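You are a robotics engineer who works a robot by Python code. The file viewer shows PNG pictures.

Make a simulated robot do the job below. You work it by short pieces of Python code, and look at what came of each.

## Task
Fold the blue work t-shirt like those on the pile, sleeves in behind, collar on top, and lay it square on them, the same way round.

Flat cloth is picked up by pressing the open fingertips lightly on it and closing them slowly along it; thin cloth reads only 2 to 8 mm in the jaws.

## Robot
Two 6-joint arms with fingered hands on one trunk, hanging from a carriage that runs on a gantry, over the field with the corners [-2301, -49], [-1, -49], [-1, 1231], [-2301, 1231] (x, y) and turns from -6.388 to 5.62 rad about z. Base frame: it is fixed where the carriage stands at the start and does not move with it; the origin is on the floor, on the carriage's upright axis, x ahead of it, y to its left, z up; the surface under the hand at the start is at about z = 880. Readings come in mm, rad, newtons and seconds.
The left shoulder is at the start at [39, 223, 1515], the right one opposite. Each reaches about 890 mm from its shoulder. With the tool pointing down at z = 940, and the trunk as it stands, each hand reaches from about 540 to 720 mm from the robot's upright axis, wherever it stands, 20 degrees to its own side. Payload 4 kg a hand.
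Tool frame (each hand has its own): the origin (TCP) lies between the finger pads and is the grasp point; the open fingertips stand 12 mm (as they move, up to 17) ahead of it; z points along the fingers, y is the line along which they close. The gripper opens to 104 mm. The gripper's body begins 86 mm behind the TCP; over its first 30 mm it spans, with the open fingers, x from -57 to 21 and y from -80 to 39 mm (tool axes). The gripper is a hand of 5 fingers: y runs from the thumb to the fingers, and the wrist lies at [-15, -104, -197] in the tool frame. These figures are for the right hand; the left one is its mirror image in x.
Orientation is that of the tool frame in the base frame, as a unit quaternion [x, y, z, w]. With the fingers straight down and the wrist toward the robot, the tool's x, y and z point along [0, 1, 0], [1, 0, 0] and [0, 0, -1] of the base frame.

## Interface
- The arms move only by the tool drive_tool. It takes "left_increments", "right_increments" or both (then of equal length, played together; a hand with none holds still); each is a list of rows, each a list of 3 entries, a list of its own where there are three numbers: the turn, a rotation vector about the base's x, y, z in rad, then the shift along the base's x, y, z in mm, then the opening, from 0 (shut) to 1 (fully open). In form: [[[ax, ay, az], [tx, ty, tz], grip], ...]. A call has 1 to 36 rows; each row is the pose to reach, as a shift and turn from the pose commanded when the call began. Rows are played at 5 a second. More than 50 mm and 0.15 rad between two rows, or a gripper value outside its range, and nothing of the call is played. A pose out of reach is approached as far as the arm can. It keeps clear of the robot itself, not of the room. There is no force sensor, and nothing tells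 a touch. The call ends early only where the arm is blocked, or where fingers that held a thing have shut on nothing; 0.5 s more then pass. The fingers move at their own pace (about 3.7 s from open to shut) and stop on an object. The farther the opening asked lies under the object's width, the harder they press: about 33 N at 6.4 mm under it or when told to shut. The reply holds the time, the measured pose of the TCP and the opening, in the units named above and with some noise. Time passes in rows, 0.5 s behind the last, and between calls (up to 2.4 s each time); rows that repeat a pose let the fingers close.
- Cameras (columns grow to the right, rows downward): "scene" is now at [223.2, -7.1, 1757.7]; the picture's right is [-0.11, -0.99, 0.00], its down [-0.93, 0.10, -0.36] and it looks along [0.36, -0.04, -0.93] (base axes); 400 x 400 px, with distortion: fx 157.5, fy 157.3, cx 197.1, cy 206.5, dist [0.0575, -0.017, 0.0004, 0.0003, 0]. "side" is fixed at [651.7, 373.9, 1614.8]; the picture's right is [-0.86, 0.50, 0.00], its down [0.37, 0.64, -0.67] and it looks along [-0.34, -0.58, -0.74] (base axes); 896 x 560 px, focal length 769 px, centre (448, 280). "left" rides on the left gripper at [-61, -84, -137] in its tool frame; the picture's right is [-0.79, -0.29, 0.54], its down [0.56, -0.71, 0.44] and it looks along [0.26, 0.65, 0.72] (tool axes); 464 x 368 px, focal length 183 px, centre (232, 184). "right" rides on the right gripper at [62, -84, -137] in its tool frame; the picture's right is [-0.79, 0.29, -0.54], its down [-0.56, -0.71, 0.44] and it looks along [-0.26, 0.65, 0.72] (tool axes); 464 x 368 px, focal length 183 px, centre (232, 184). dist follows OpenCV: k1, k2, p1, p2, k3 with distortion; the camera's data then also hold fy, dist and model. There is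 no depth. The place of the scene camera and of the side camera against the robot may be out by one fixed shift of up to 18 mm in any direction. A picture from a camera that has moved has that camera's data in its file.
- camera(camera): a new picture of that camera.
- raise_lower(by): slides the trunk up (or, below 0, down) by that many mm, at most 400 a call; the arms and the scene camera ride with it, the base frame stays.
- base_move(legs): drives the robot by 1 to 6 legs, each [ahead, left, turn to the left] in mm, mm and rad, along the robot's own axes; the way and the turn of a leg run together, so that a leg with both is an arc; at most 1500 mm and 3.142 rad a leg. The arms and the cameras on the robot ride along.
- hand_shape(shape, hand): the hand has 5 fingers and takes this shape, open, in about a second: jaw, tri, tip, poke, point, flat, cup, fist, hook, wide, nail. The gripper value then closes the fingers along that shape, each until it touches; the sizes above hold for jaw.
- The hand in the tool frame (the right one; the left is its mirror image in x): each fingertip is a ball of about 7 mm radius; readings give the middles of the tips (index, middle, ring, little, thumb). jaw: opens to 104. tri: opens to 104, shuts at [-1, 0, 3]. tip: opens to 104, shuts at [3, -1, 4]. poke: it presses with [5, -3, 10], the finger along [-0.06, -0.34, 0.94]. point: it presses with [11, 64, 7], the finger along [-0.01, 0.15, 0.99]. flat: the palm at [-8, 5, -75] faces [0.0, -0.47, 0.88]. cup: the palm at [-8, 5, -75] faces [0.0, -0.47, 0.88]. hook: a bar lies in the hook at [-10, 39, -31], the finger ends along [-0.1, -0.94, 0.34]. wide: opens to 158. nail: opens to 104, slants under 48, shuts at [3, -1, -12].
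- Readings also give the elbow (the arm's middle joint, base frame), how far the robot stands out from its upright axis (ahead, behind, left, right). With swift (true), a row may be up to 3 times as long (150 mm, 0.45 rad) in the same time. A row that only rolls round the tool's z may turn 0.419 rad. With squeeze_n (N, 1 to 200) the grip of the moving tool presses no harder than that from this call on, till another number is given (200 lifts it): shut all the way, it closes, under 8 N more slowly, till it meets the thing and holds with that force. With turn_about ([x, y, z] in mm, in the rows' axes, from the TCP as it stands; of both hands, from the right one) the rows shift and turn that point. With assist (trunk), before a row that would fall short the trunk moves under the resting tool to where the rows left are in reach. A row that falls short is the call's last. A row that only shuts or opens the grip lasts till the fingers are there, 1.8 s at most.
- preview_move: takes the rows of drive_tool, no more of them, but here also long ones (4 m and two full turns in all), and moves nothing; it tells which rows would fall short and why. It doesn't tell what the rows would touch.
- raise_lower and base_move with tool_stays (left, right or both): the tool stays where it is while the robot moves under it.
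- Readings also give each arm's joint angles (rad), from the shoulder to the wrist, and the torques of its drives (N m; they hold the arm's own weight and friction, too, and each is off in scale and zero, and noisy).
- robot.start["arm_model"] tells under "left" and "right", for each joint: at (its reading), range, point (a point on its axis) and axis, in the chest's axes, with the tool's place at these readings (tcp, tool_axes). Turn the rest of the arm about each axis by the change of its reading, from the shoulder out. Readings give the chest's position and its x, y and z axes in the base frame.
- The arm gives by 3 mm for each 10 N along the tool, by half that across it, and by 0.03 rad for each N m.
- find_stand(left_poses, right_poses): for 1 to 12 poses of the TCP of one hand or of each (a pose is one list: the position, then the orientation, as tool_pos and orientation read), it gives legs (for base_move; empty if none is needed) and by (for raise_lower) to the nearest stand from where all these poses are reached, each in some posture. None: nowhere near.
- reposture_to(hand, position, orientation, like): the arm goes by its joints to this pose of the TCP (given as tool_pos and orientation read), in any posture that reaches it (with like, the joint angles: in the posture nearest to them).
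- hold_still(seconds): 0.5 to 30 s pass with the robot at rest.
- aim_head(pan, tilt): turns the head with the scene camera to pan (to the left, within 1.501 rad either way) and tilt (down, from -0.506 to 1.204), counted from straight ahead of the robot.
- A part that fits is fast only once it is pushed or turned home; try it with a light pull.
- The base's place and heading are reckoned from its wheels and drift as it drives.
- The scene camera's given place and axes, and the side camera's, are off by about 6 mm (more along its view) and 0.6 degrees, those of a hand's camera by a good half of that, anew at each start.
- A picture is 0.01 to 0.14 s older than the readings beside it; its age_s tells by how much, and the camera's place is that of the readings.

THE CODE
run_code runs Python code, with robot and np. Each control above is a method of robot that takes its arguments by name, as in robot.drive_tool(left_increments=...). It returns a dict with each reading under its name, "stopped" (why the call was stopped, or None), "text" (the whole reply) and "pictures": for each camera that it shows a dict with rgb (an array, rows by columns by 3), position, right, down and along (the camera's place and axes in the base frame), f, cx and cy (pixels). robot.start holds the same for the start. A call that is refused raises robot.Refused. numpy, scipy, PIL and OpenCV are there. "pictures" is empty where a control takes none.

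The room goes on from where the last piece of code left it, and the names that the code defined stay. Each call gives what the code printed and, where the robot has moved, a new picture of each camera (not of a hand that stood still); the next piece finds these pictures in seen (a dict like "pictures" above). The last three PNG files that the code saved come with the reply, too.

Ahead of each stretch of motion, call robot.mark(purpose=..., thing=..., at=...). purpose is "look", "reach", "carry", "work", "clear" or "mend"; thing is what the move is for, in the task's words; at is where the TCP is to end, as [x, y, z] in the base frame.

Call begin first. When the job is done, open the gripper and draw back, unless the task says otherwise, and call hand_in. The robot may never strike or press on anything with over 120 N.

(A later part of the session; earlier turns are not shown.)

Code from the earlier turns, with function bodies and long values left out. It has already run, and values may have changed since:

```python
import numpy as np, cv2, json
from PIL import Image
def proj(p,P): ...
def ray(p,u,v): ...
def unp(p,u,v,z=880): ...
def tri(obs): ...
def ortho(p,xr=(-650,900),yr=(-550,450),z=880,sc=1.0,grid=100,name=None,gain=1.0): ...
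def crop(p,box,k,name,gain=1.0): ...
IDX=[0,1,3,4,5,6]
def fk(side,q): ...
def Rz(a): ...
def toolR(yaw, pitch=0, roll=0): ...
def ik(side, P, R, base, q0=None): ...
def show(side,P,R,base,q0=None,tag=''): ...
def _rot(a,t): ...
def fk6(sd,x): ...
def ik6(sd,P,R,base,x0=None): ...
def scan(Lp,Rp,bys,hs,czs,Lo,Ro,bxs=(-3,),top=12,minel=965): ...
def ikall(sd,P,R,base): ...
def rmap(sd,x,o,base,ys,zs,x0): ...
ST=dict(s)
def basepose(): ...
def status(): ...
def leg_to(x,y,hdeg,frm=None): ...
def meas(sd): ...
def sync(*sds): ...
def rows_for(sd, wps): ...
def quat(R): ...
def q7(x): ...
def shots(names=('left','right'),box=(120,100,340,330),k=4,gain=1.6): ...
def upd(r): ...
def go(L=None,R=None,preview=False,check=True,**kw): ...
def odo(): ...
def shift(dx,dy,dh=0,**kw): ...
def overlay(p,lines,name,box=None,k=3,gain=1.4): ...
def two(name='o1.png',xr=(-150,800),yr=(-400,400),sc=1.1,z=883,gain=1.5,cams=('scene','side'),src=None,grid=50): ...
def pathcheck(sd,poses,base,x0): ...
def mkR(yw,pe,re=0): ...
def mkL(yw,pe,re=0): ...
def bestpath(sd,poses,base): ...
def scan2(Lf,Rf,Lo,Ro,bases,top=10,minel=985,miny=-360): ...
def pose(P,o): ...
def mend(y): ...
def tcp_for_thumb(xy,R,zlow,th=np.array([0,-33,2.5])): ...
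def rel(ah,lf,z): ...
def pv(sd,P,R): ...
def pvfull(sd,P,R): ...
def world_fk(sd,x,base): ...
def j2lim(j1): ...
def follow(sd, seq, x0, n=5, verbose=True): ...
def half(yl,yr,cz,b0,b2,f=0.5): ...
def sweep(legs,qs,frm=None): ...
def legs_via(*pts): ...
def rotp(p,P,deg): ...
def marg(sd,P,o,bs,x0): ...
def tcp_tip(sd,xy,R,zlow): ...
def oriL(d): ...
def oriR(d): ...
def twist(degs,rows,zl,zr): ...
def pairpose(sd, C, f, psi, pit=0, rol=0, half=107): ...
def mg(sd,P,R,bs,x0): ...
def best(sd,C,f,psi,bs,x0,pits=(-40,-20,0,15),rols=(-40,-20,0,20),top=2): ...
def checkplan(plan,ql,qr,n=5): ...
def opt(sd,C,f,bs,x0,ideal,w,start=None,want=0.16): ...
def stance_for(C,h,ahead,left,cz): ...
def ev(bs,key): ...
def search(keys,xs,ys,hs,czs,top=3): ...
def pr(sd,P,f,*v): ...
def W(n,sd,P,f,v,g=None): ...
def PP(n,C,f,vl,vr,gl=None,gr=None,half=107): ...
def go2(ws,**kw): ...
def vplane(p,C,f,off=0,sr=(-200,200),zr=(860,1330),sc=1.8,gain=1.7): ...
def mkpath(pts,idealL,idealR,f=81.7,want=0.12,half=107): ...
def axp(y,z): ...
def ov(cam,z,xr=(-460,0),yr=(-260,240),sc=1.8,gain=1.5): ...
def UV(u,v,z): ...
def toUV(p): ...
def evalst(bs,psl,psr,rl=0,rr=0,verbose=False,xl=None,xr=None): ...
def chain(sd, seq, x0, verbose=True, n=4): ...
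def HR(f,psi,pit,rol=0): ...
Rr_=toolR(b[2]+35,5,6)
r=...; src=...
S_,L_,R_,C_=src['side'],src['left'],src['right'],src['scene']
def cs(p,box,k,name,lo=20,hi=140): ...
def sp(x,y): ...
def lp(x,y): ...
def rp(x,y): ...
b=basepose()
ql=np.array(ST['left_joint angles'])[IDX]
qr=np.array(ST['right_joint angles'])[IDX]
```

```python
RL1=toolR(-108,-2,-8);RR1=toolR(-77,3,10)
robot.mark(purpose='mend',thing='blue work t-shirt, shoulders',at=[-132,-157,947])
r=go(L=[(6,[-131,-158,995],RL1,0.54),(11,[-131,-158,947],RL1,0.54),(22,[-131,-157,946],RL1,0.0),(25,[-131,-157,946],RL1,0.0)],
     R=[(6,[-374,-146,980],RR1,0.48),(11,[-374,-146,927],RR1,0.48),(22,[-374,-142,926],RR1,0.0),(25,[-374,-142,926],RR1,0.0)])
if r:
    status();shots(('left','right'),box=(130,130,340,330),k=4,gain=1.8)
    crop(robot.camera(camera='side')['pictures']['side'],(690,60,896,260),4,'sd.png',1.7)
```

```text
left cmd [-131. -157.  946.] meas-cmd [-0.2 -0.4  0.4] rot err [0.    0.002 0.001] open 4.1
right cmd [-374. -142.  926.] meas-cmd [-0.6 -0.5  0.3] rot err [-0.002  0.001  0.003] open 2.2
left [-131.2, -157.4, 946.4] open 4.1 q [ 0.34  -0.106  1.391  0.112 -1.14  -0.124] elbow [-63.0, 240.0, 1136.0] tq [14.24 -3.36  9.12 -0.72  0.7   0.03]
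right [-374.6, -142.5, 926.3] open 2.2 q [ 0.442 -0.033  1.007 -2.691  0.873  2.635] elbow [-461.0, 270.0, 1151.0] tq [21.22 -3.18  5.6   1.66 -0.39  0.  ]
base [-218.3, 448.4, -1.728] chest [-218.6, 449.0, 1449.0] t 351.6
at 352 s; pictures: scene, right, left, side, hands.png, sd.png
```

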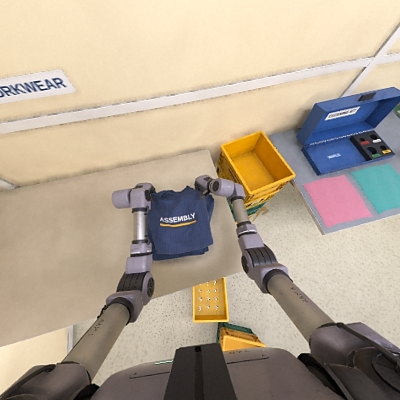

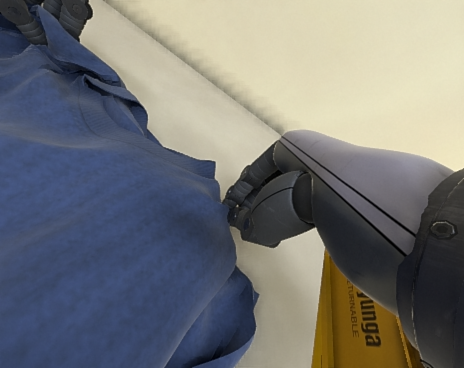

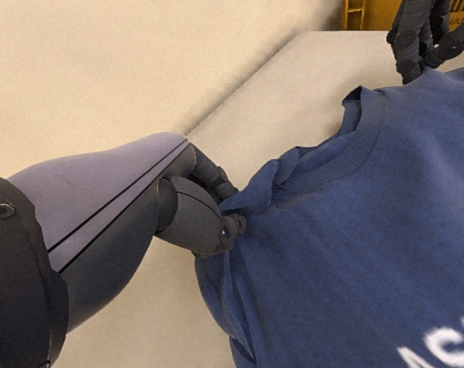

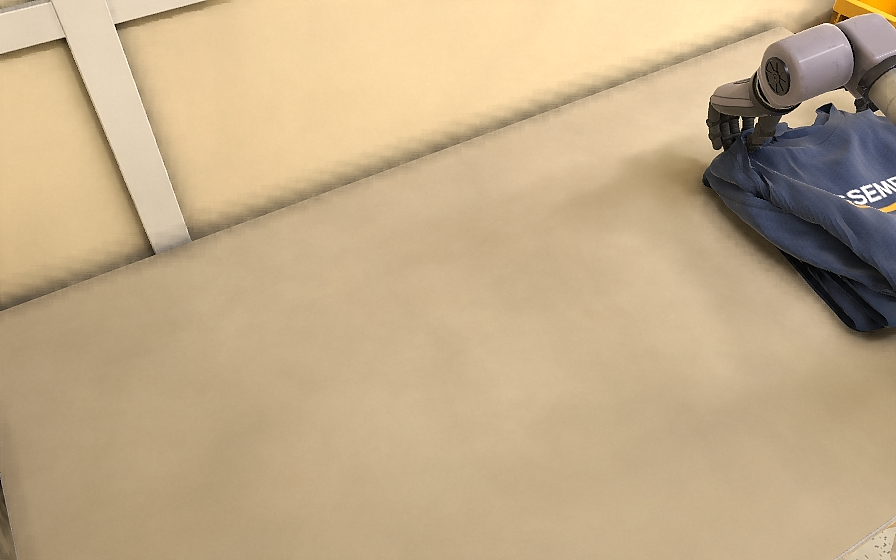

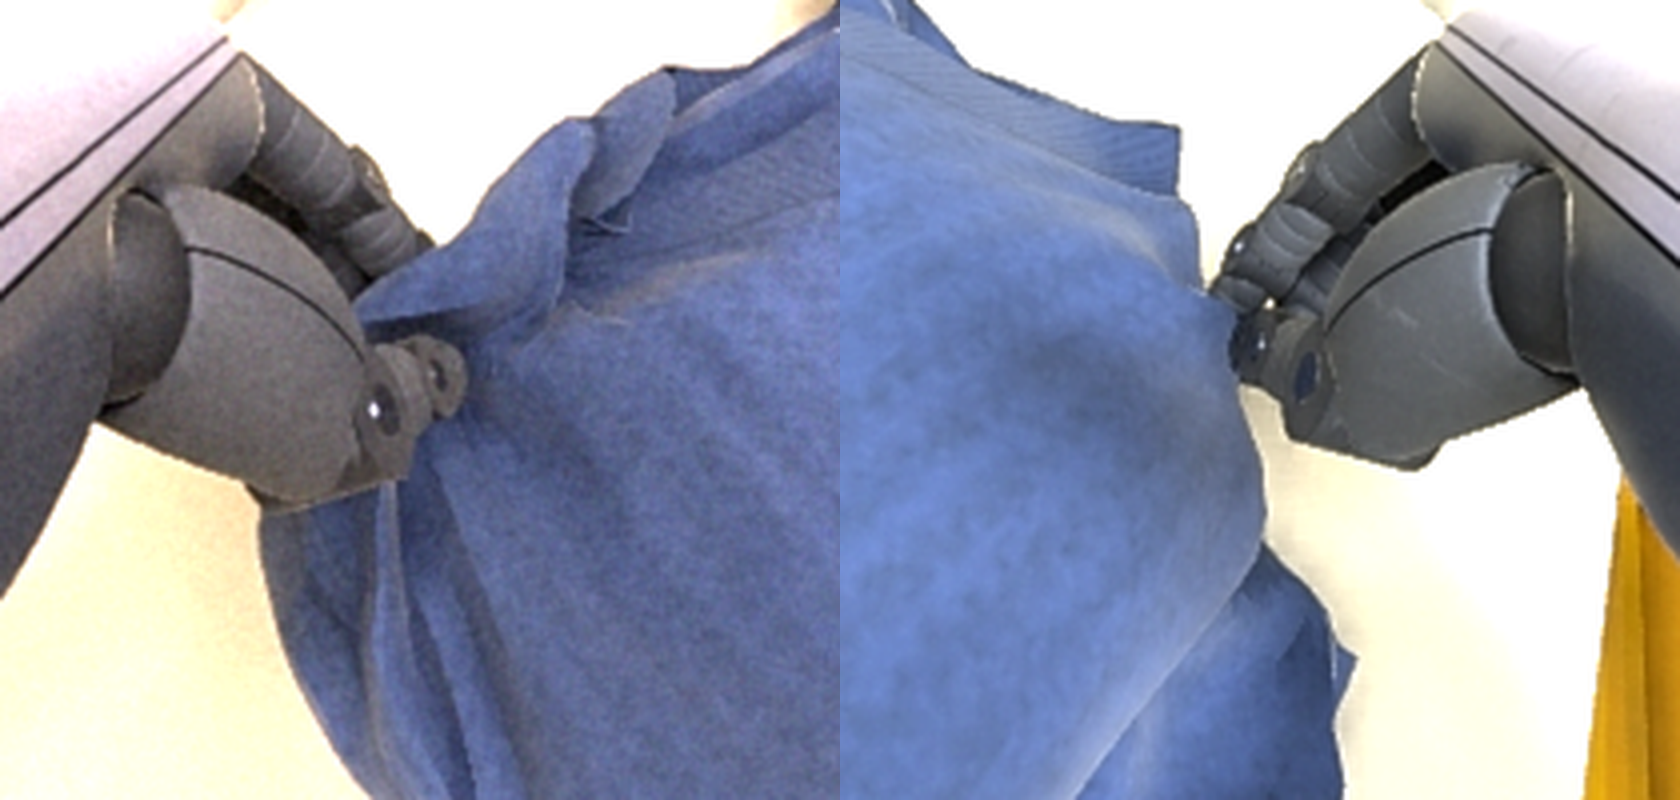

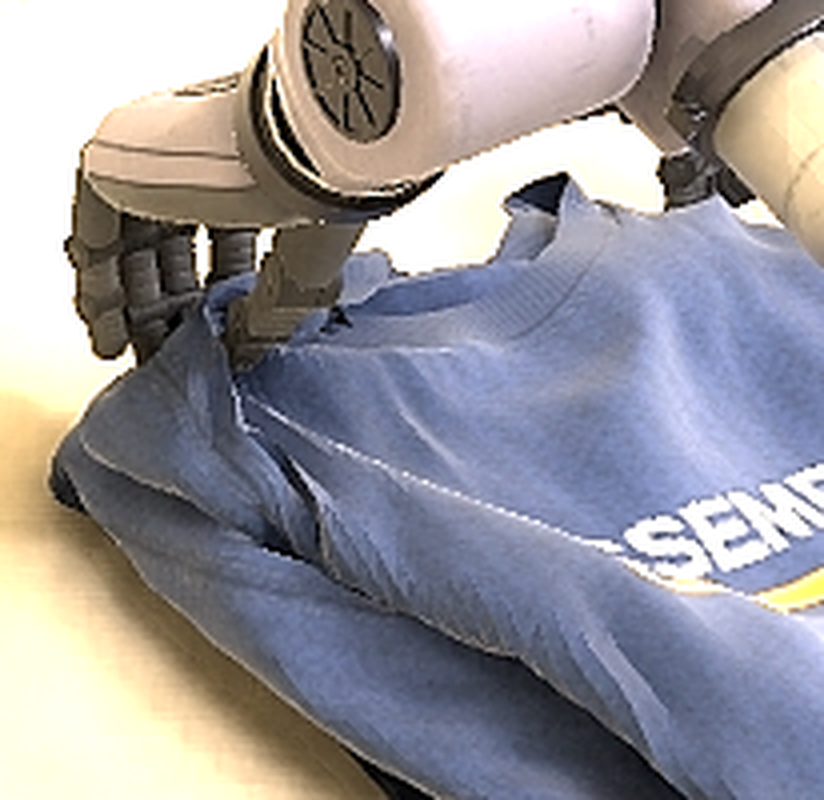

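```python
robot.mark(purpose='mend',thing='blue work t-shirt, shoulders',at=[-125,-145,1015])
r=go(L=[(7,[-125,-145,1015],toolR(-108,2,-8),0.0)],R=[(7,[-378,-128,1000],toolR(-75,5,10),0.0)])
if r:
    status();src={k:robot.camera(camera=k)['pictures'][k] for k in ('scene','side','left','right')}
    crop(src['left'],(150,0,464,368),3,'l.png',1.9)
    crop(src['right'],(0,0,320,368),3,'r.png',1.8)
    crop(src['side'],(690,20,896,260),4,'sd.png',1.7)
```

```text
left cmd [-125. -145. 1015.] meas-cmd [0.3 0.  0.3] rot err [ 0.    -0.001  0.002] open 4.0
right cmd [-378. -128. 1000.] meas-cmd [ 0.3 -0.4  0.2] rot err [-0.002 -0.001 -0.004] open 1.8
left [-124.7, -145.0, 1015.3] open 4.0 q [ 0.29  -0.117  1.663  0.101 -1.297 -0.105] elbow [-64.0, 256.0, 1130.0] tq [14.19 -2.42  8.87 -0.67  0.75  0.03]
right [-377.7, -128.4, 1000.2] open 1.8 q [ 0.384 -0.016  1.33  -2.71   1.101  2.721] elbow [-464.0, 288.0, 1141.0] tq [20.23 -2.17  6.4   1.56 -0.54 -0.05]
base [-218.3, 448.4, -1.728] chest [-218.5, 449.0, 1449.0] t 353.9
at 354 s; pictures: scene, right, left, side, l.png, r.png, sd.png
```

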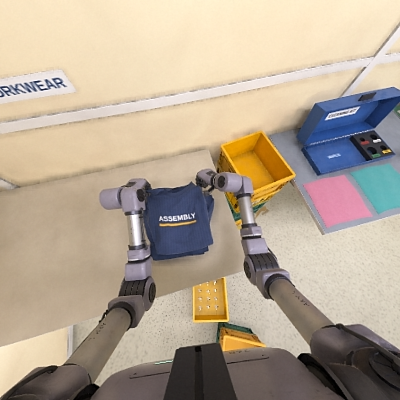

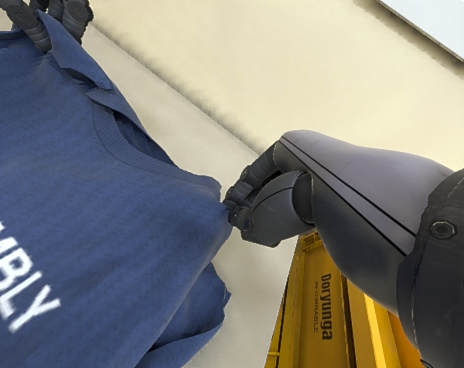

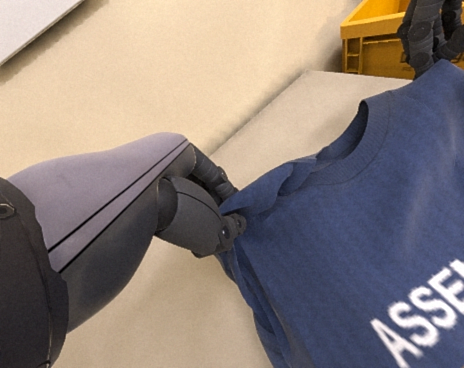

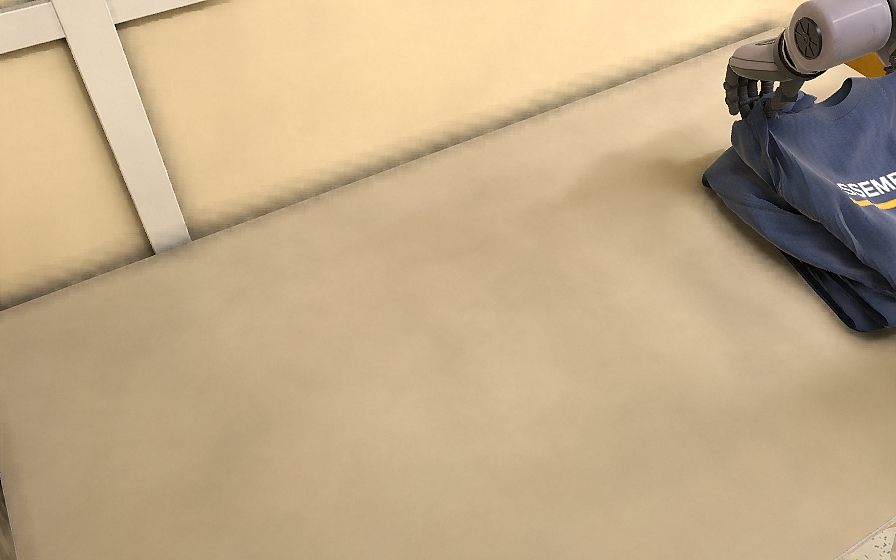

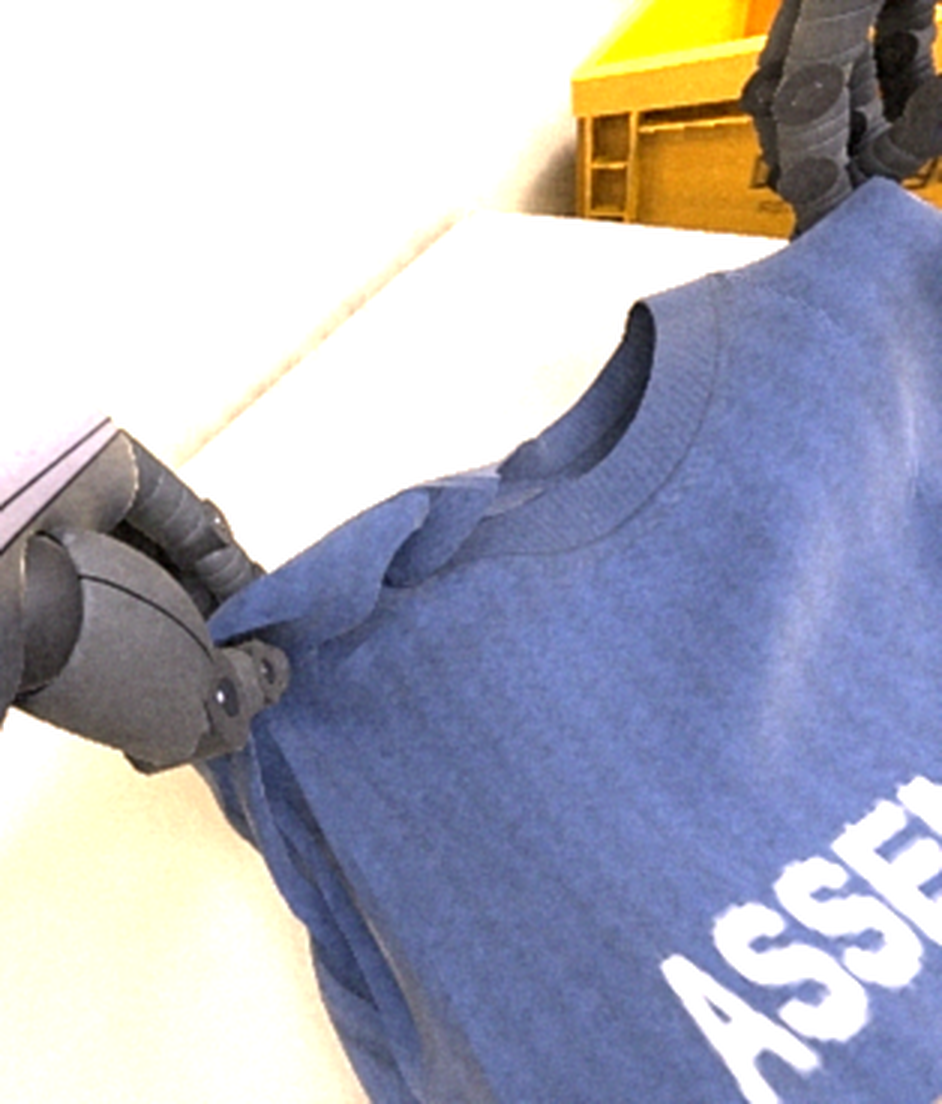

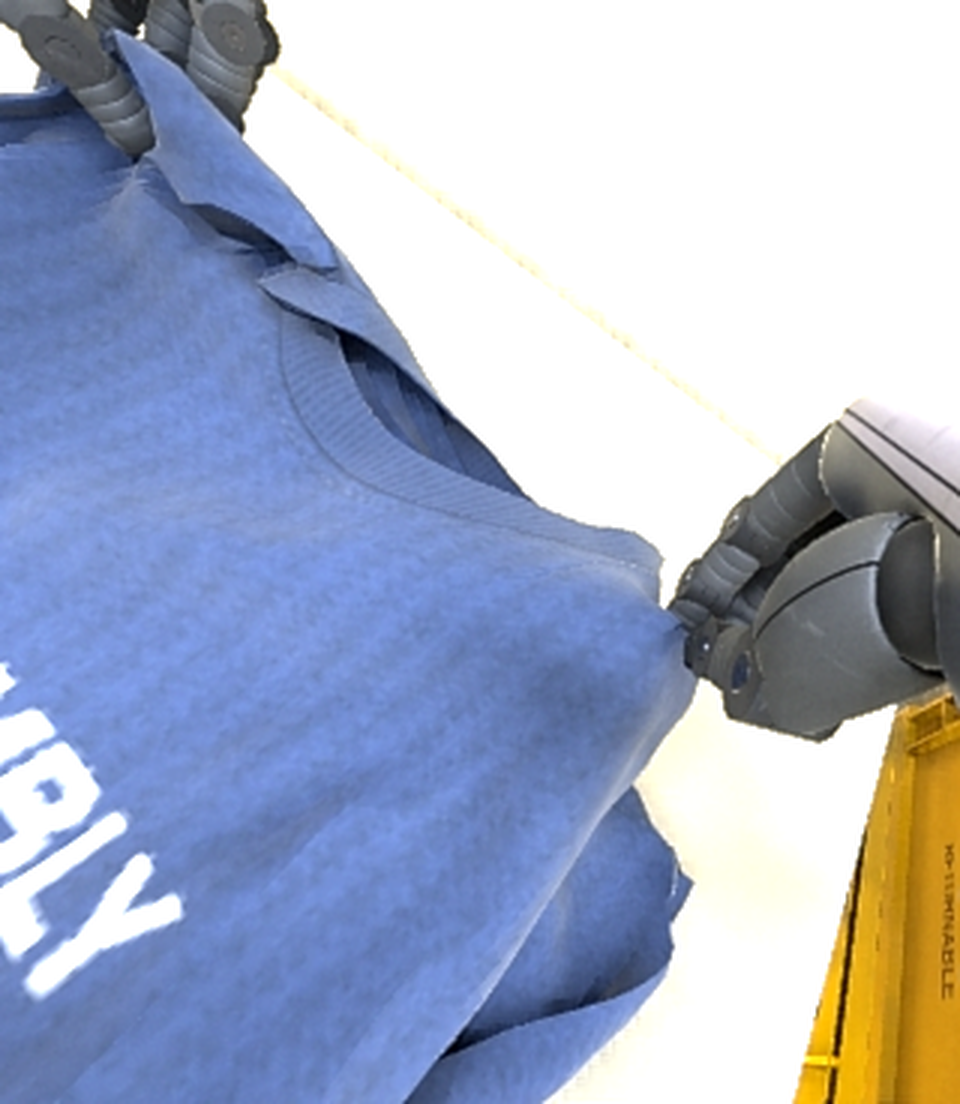

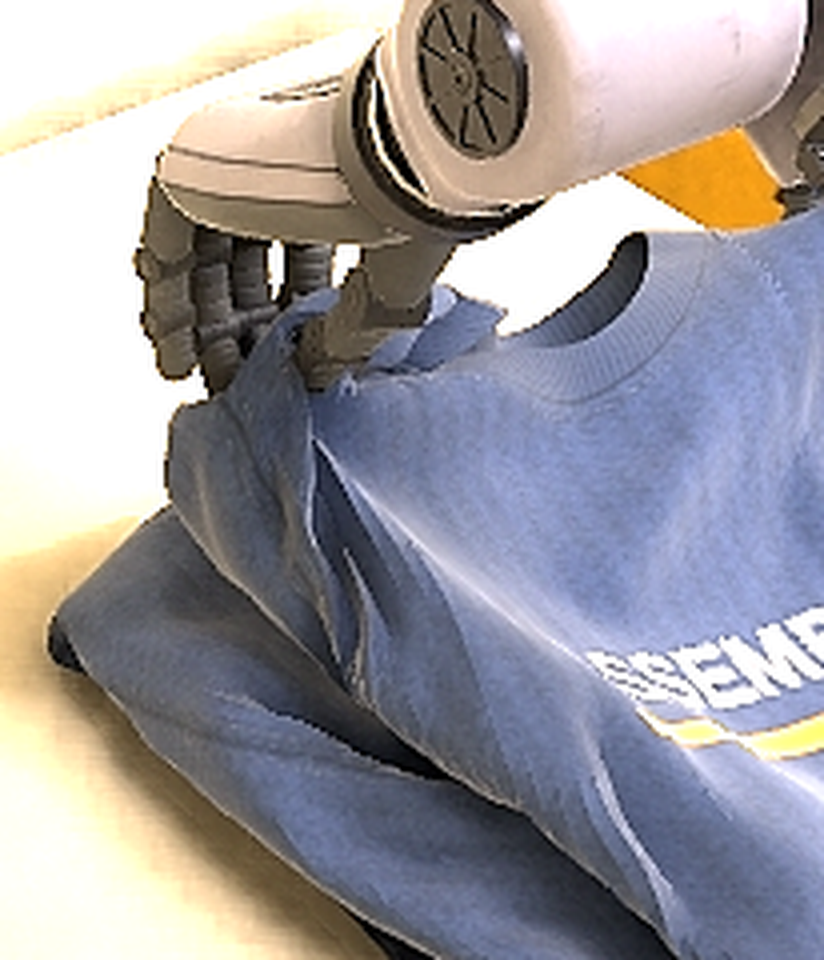

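```python
robot.mark(purpose='mend',thing='blue work t-shirt, bunched shoulder',at=[-198,-158,958])
RL2=toolR(-118,0,-12)
print(mg('left',[-198,-158,958],RL2,b,ql)[:2])
r=go(L=[(5,[-180,-143,1020],toolR(-115,2,-12),0.0),(11,[-198,-152,958],RL2,0.0),(18,[-204,-165,962],RL2,0.45),(20,[-200,-166,982],RL2,0.5),(25,[-140,-160,1020],toolR(-112,0,-8),0.52)])
if r:
    status();src={k:robot.camera(camera=k)['pictures'][k] for k in ('scene','side','left','right')}
    crop(src['left'],(190,60,464,368),3,'l.png',1.9)
    crop(src['right'],(0,0,240,240),4,'r.png',1.8)
    crop(src['side'],(690,60,896,260),5,'sd.png',1.7)
```

```text
(np.float64(0.08682242381878769), array([ 0.40215287, -0.17705451,  1.32898394,  0.20298804, -1.16453811, -0.26522217]))
left cmd [-140. -160. 1020.] meas-cmd [-0.1 -0.2  0. ] rot err [-0.005 -0.     0.001] open 52.6
left [-140.1, -160.2, 1020.0] open 52.6 q [ 0.374 -0.126  1.573  0.126 -1.333 -0.162] elbow [-71.0, 231.0, 1142.0] tq [15.18 -3.03  8.87 -0.5   0.56 -0.06]
right [-377.5, -127.6, 1000.1] open 1.8 q [ 0.38  -0.016  1.333 -2.71   1.101  2.719] elbow [-464.0, 289.0, 1141.0] tq [20.76 -1.99  6.11  1.55 -0.66 -0.03]
base [-218.3, 448.4, -1.728] chest [-218.5, 449.0, 1449.0] t 359.7
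at 360 s; pictures: scene, left, side, l.png, r.png, sd.png
```

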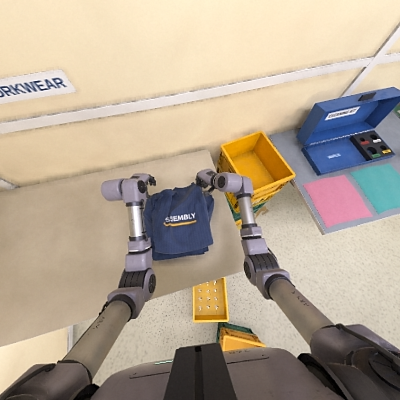

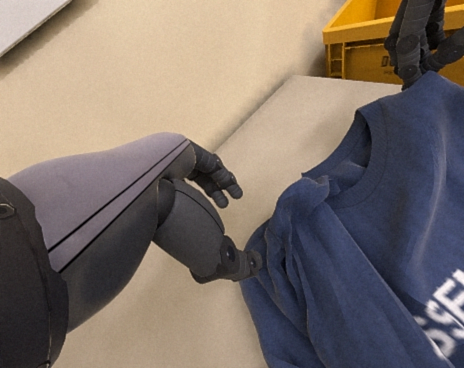

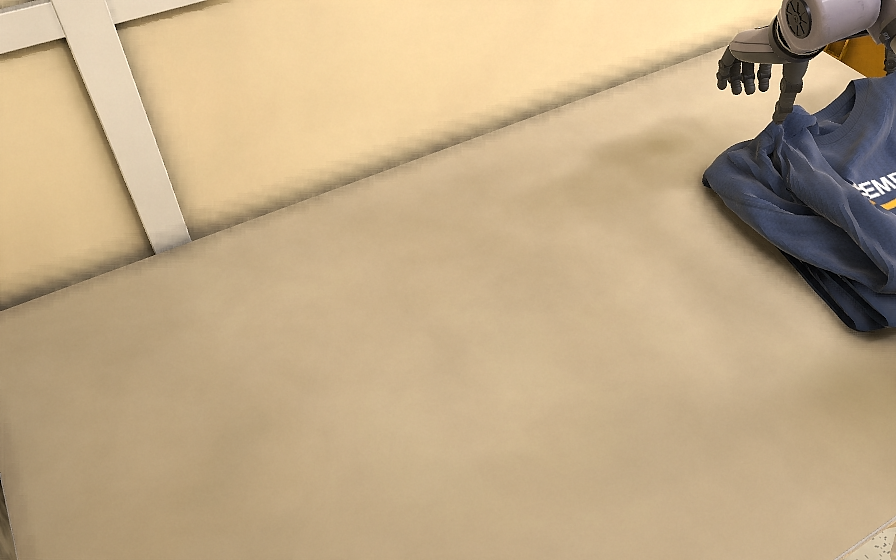

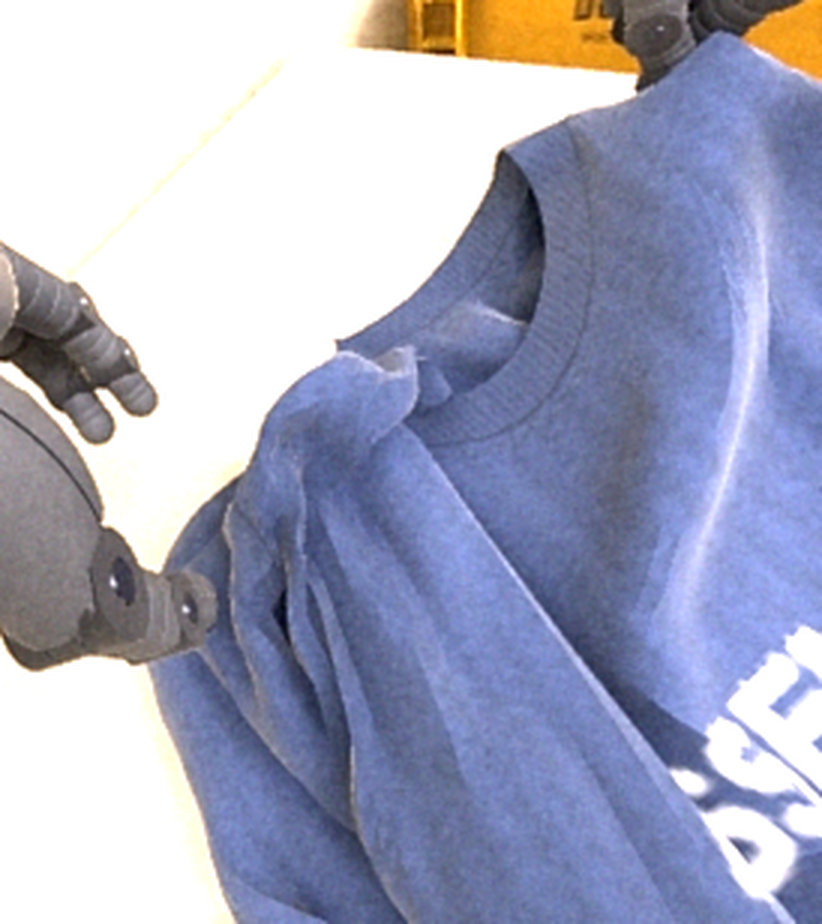

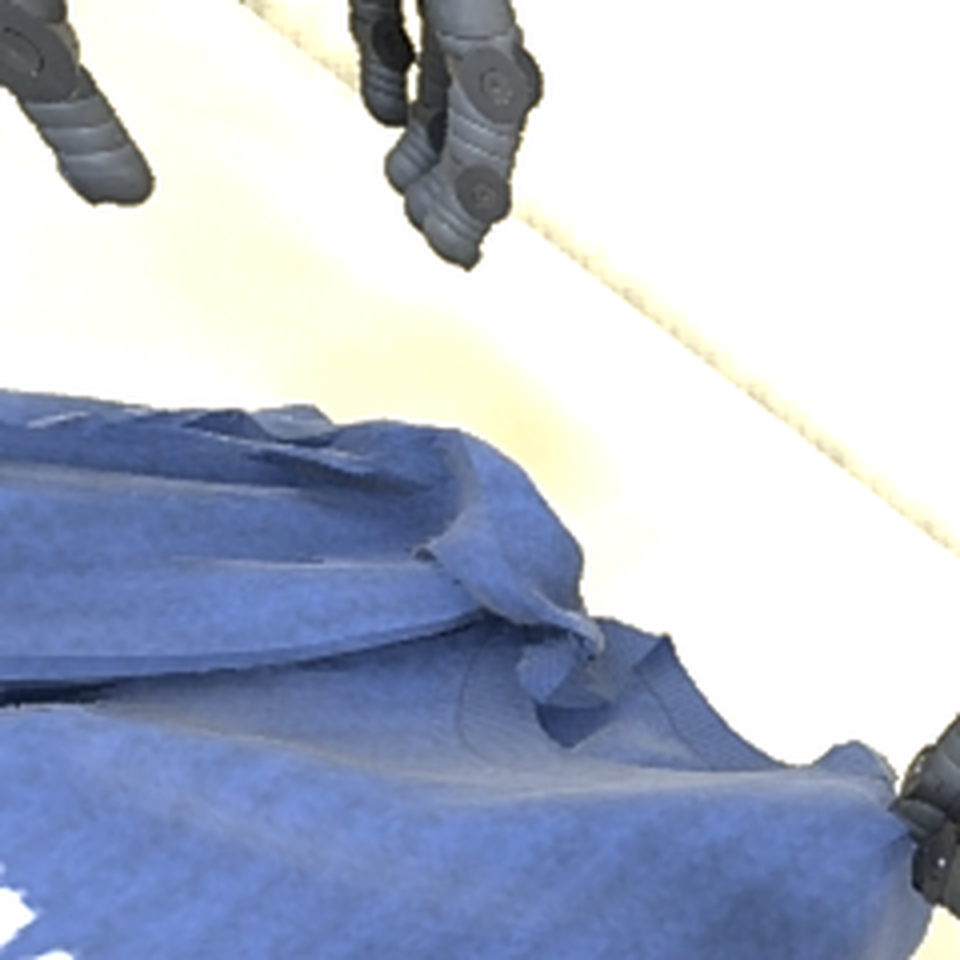

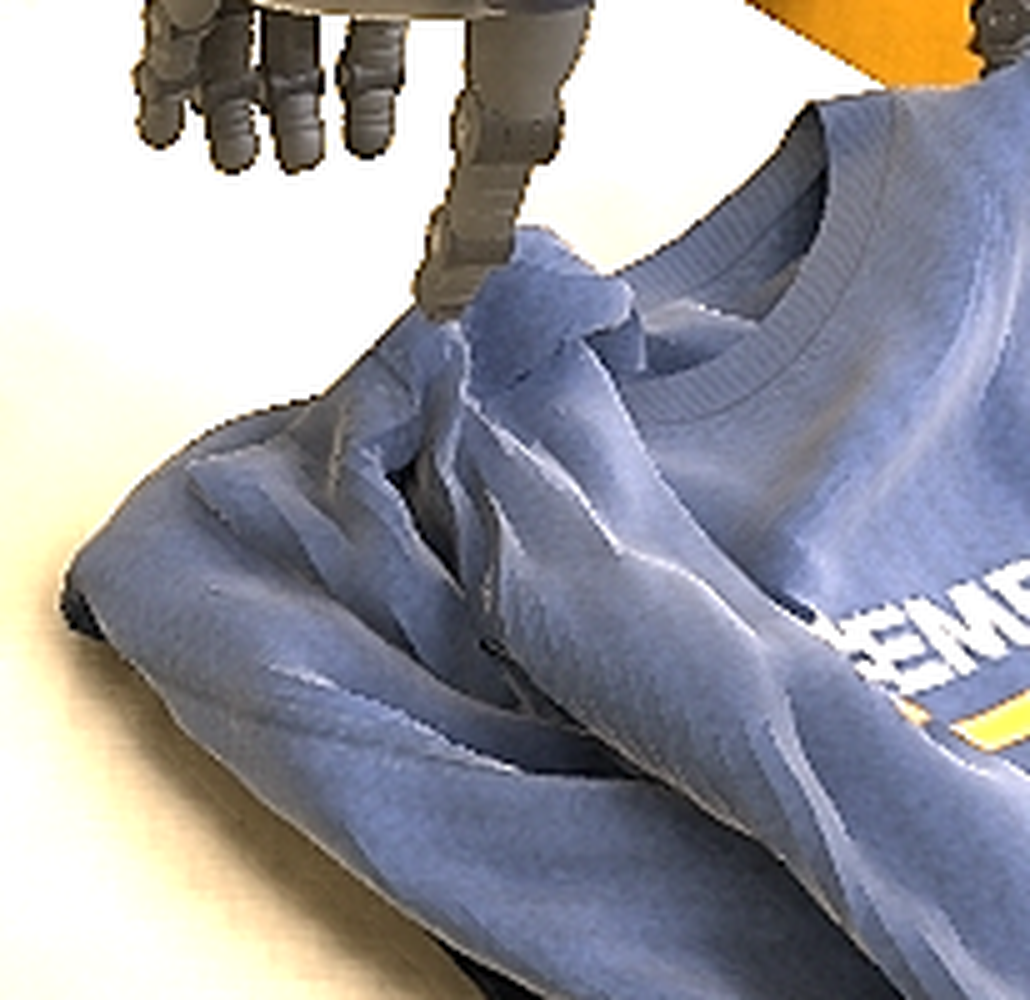

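```python
S_,L_,R_=src['side'],src['left'],src['right']
def sp(x,y): return (S_,690+x/5,60+y/5)
def lp(x,y): return (L_,190+x/3,60+y/3)
print('armhole',tri([sp(365,345),lp(243,478)]))
print('seam2',tri([sp(410,385),lp(275,555)]))
print('dark pocket',tri([sp(400,480),lp(282,605)]))
print('corner',[unp(S_,*sp(190,465)[1:],z) for z in (925,935,945)])
print('kink',[unp(S_,*sp(285,438)[1:],z) for z in (925,935,945)])
print('hem edge',[unp(S_,*sp(260,408)[1:],z) for z in (915,925,935)])
Image.fromarray(np.hstack([ov('left',935,xr=(-260,-20),yr=(-220,20),sc=3.6),ov('side',935,xr=(-260,-20),yr=(-220,20),sc=3.6)])).save('o2.png')
```

```text
armhole (array([-170.5, -164.2,  955.5]), [0.4, 0.4])
seam2 (array([-154.9, -133.8,  965.9]), [2.1, 2.1])
dark pocket (array([-145. , -123.5,  946.8]), [1.1, 1.1])
corner [array([-124.6, -173.2,  925. ]), array([-113.3, -165.2,  935. ]), array([-102.1, -157.3,  945. ])]
kink [array([-156.7, -168.6,  925. ]), array([-145. , -160.7,  935. ]), array([-133.3, -152.9,  945. ])]
hem edge [array([-172.2, -190.4,  915. ]), array([-160.5, -182.3,  925. ]), array([-148.7, -174.2,  935. ])]
at 360 s; pictures: o2.png
```

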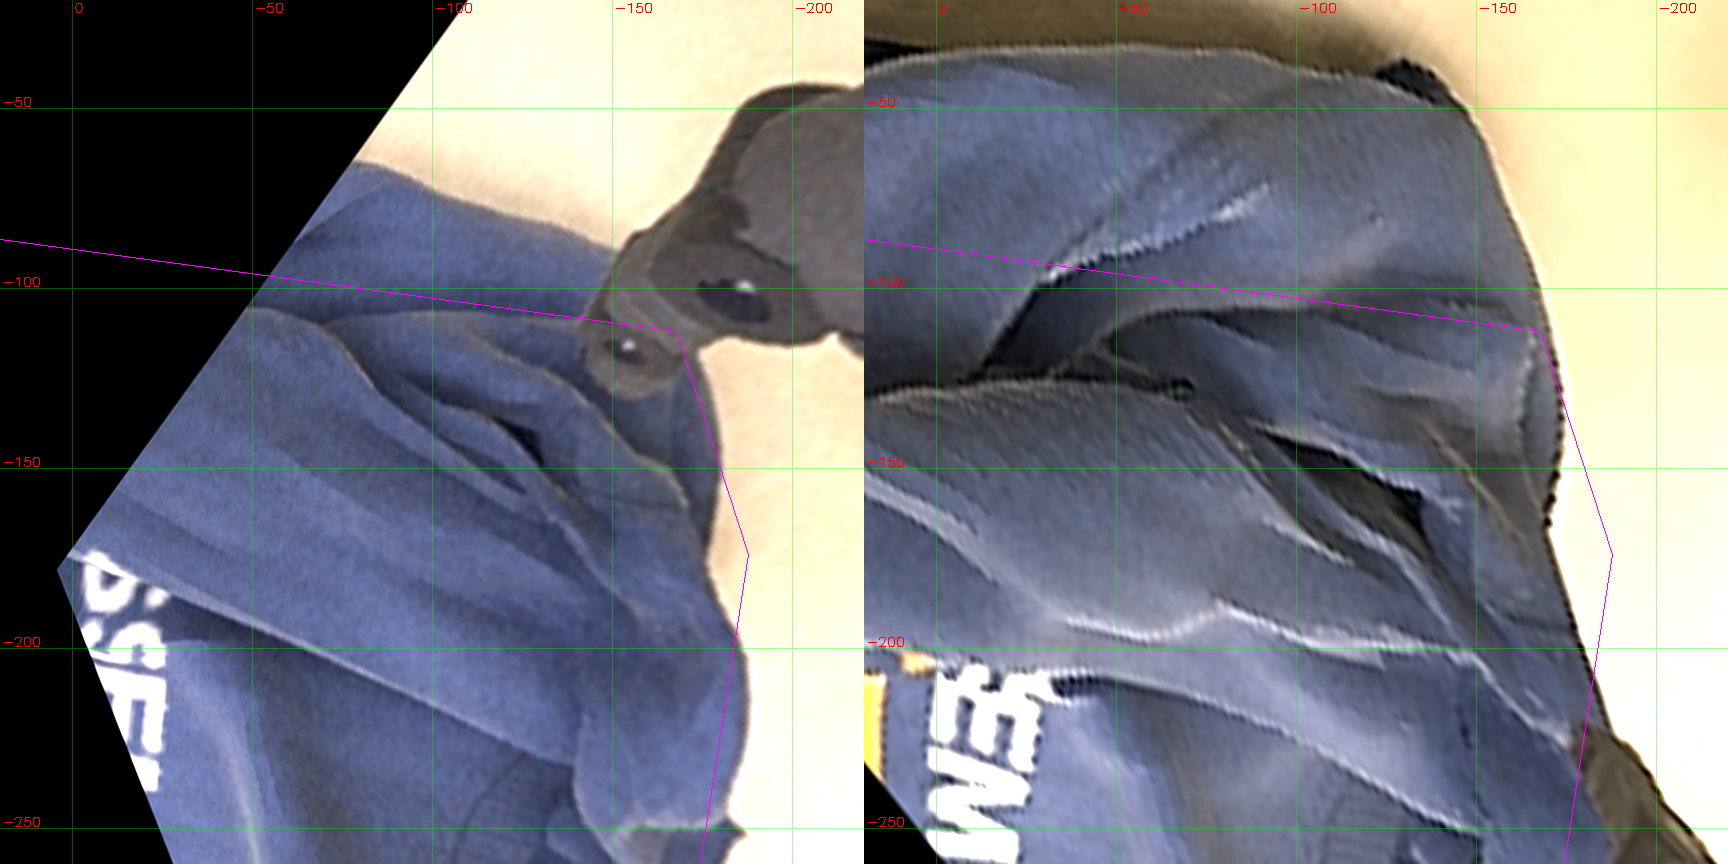

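```python
RL3=toolR(-106,0,-8)
robot.mark(purpose='mend',thing='blue work t-shirt, sleeve top',at=[-133,-158,938])
r=go(L=[(4,[-133,-161,975],RL3,0.42),(8,[-133,-161,938],RL3,0.42),(18,[-133,-158,937],RL3,0.0),(21,[-133,-158,937],RL3,0.0)])
if r:
    print(ST['left_opening'],ST['left_fingertips']);src={k:robot.camera(camera=k)['pictures'][k] for k in ('side','left')}
    crop(src['left'],(150,130,340,330),5,'l.png',1.9)
    crop(src['side'],(690,80,840,230),6,'sd.png',1.7)
```

```text
left cmd [-133. -158.  937.] meas-cmd [-0.1 -0.3  0.4] rot err [ 0.    -0.    -0.002] open 0.0
0.0 [[-6.5, 4.9, 4.7], [10.6, 2.5, 4.6], [25.8, 0.4, 0.8], [42.5, 0.6, -11.7], [1.1, -4.9, 4.1]]
at 366 s; pictures: scene, left, side, l.png, sd.png
```

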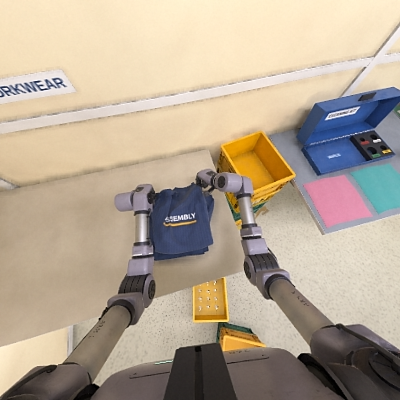

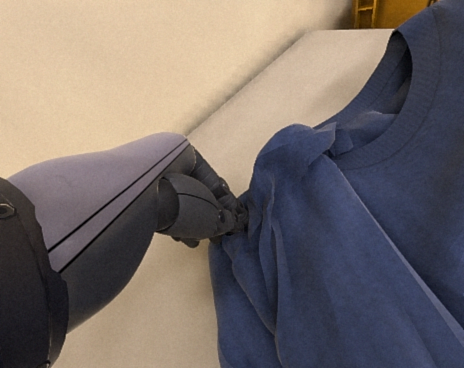

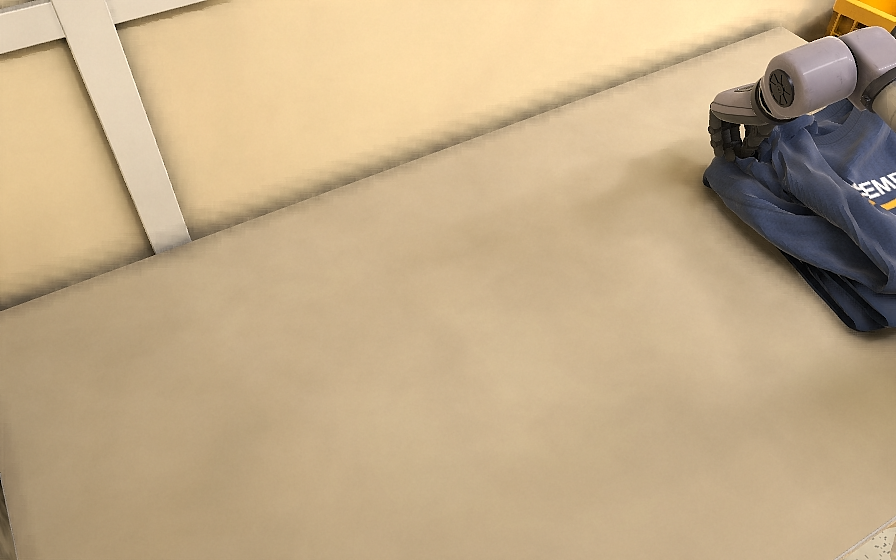

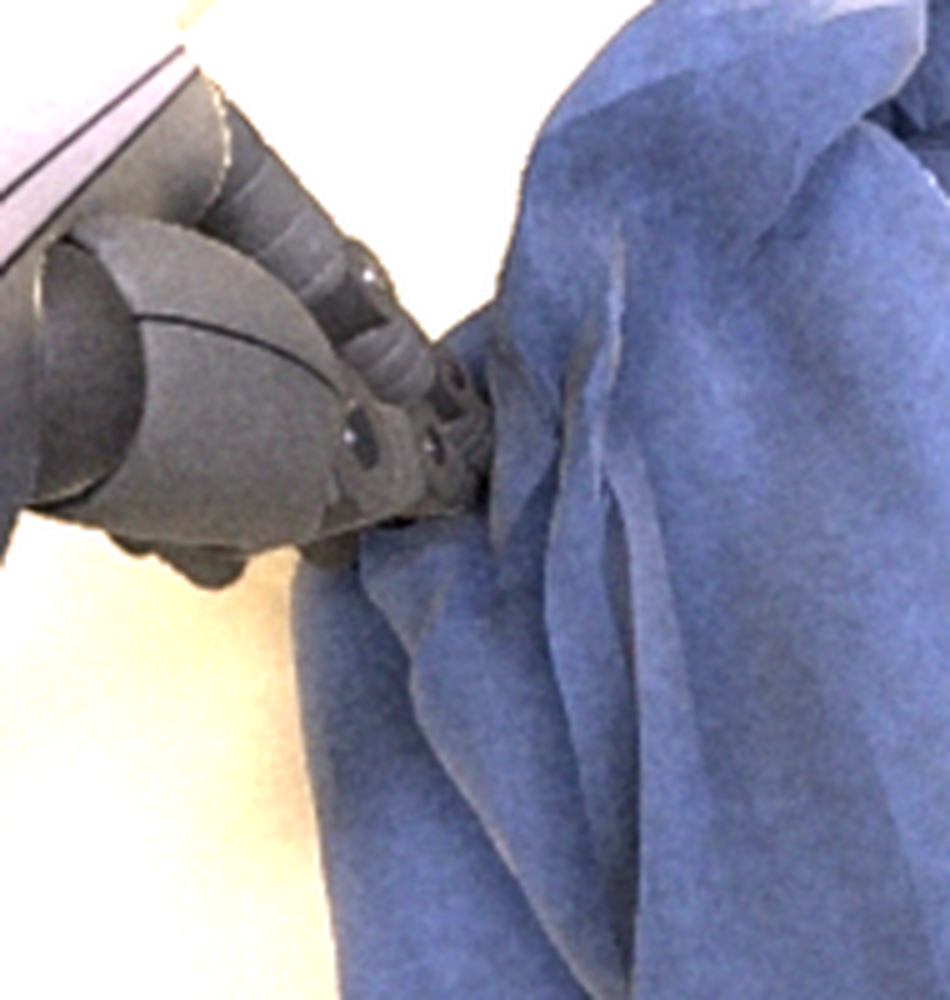

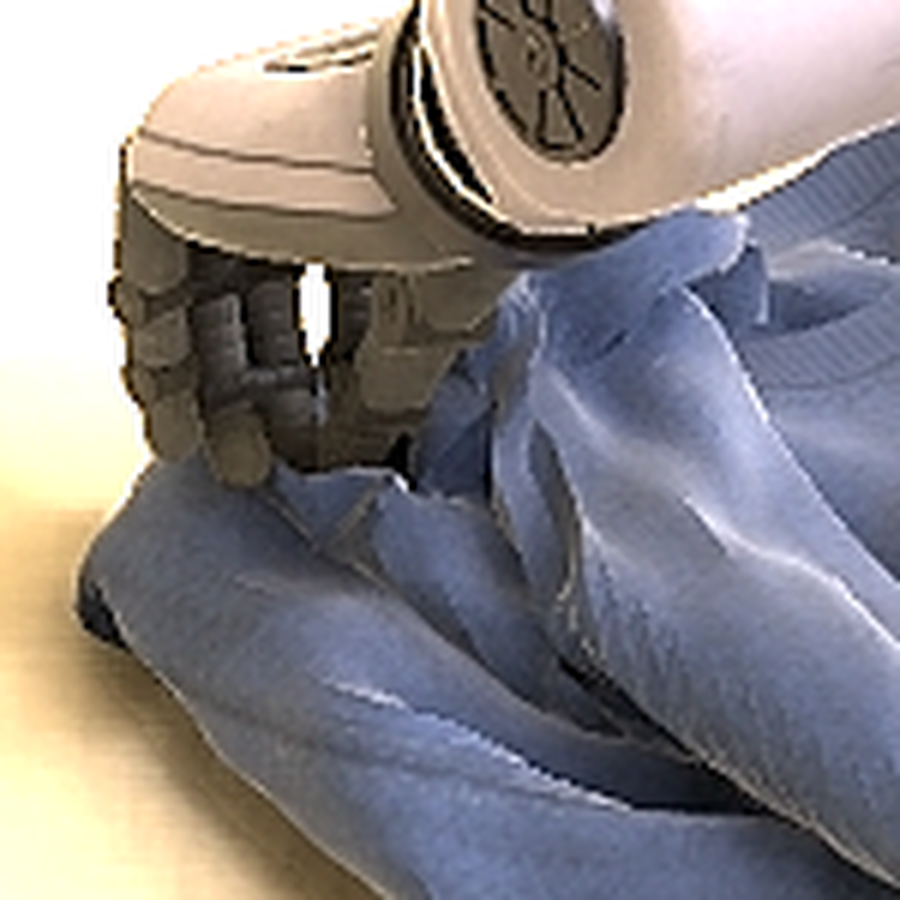

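```python
RL3=toolR(-104,0,-9)
print(mg('left',[-128,-132,932],RL3,b,ql)[:2])
r=go(L=[(3,[-133,-160,962],RL3,0.1),(8,[-127,-136,975],RL3,0.42),(10,[-127,-134,960],RL3,0.42),(13,[-127,-134,932],RL3,0.42)])
if r:
    print(ST['left_opening'],ST['left_fingertips']);src={k:robot.camera(camera=k)['pictures'][k] for k in ('side','left')}
    crop(src['left'],(150,130,340,330),5,'l.png',1.9)
    crop(src['side'],(690,80,840,230),6,'sd.png',1.7)
```

```text
(np.float64(0.14592766598128865), array([ 0.22986292, -0.12203617,  1.47965891,  0.07468428, -1.07546708, -0.05957106]))
left cmd [-127. -134.  932.] meas-cmd [ 0.3 -1.5  3.2] rot err [ 0.001  0.    -0.001] open 44.3
44.3 [[-8.3, 29.4, 3.6], [9.9, 28.0, 3.0], [27.9, 30.1, -0.3], [49.2, 29.9, -12.0], [-0.1, -31.2, 3.2]]
at 369 s; pictures: scene, left, side, l.png, sd.png
```

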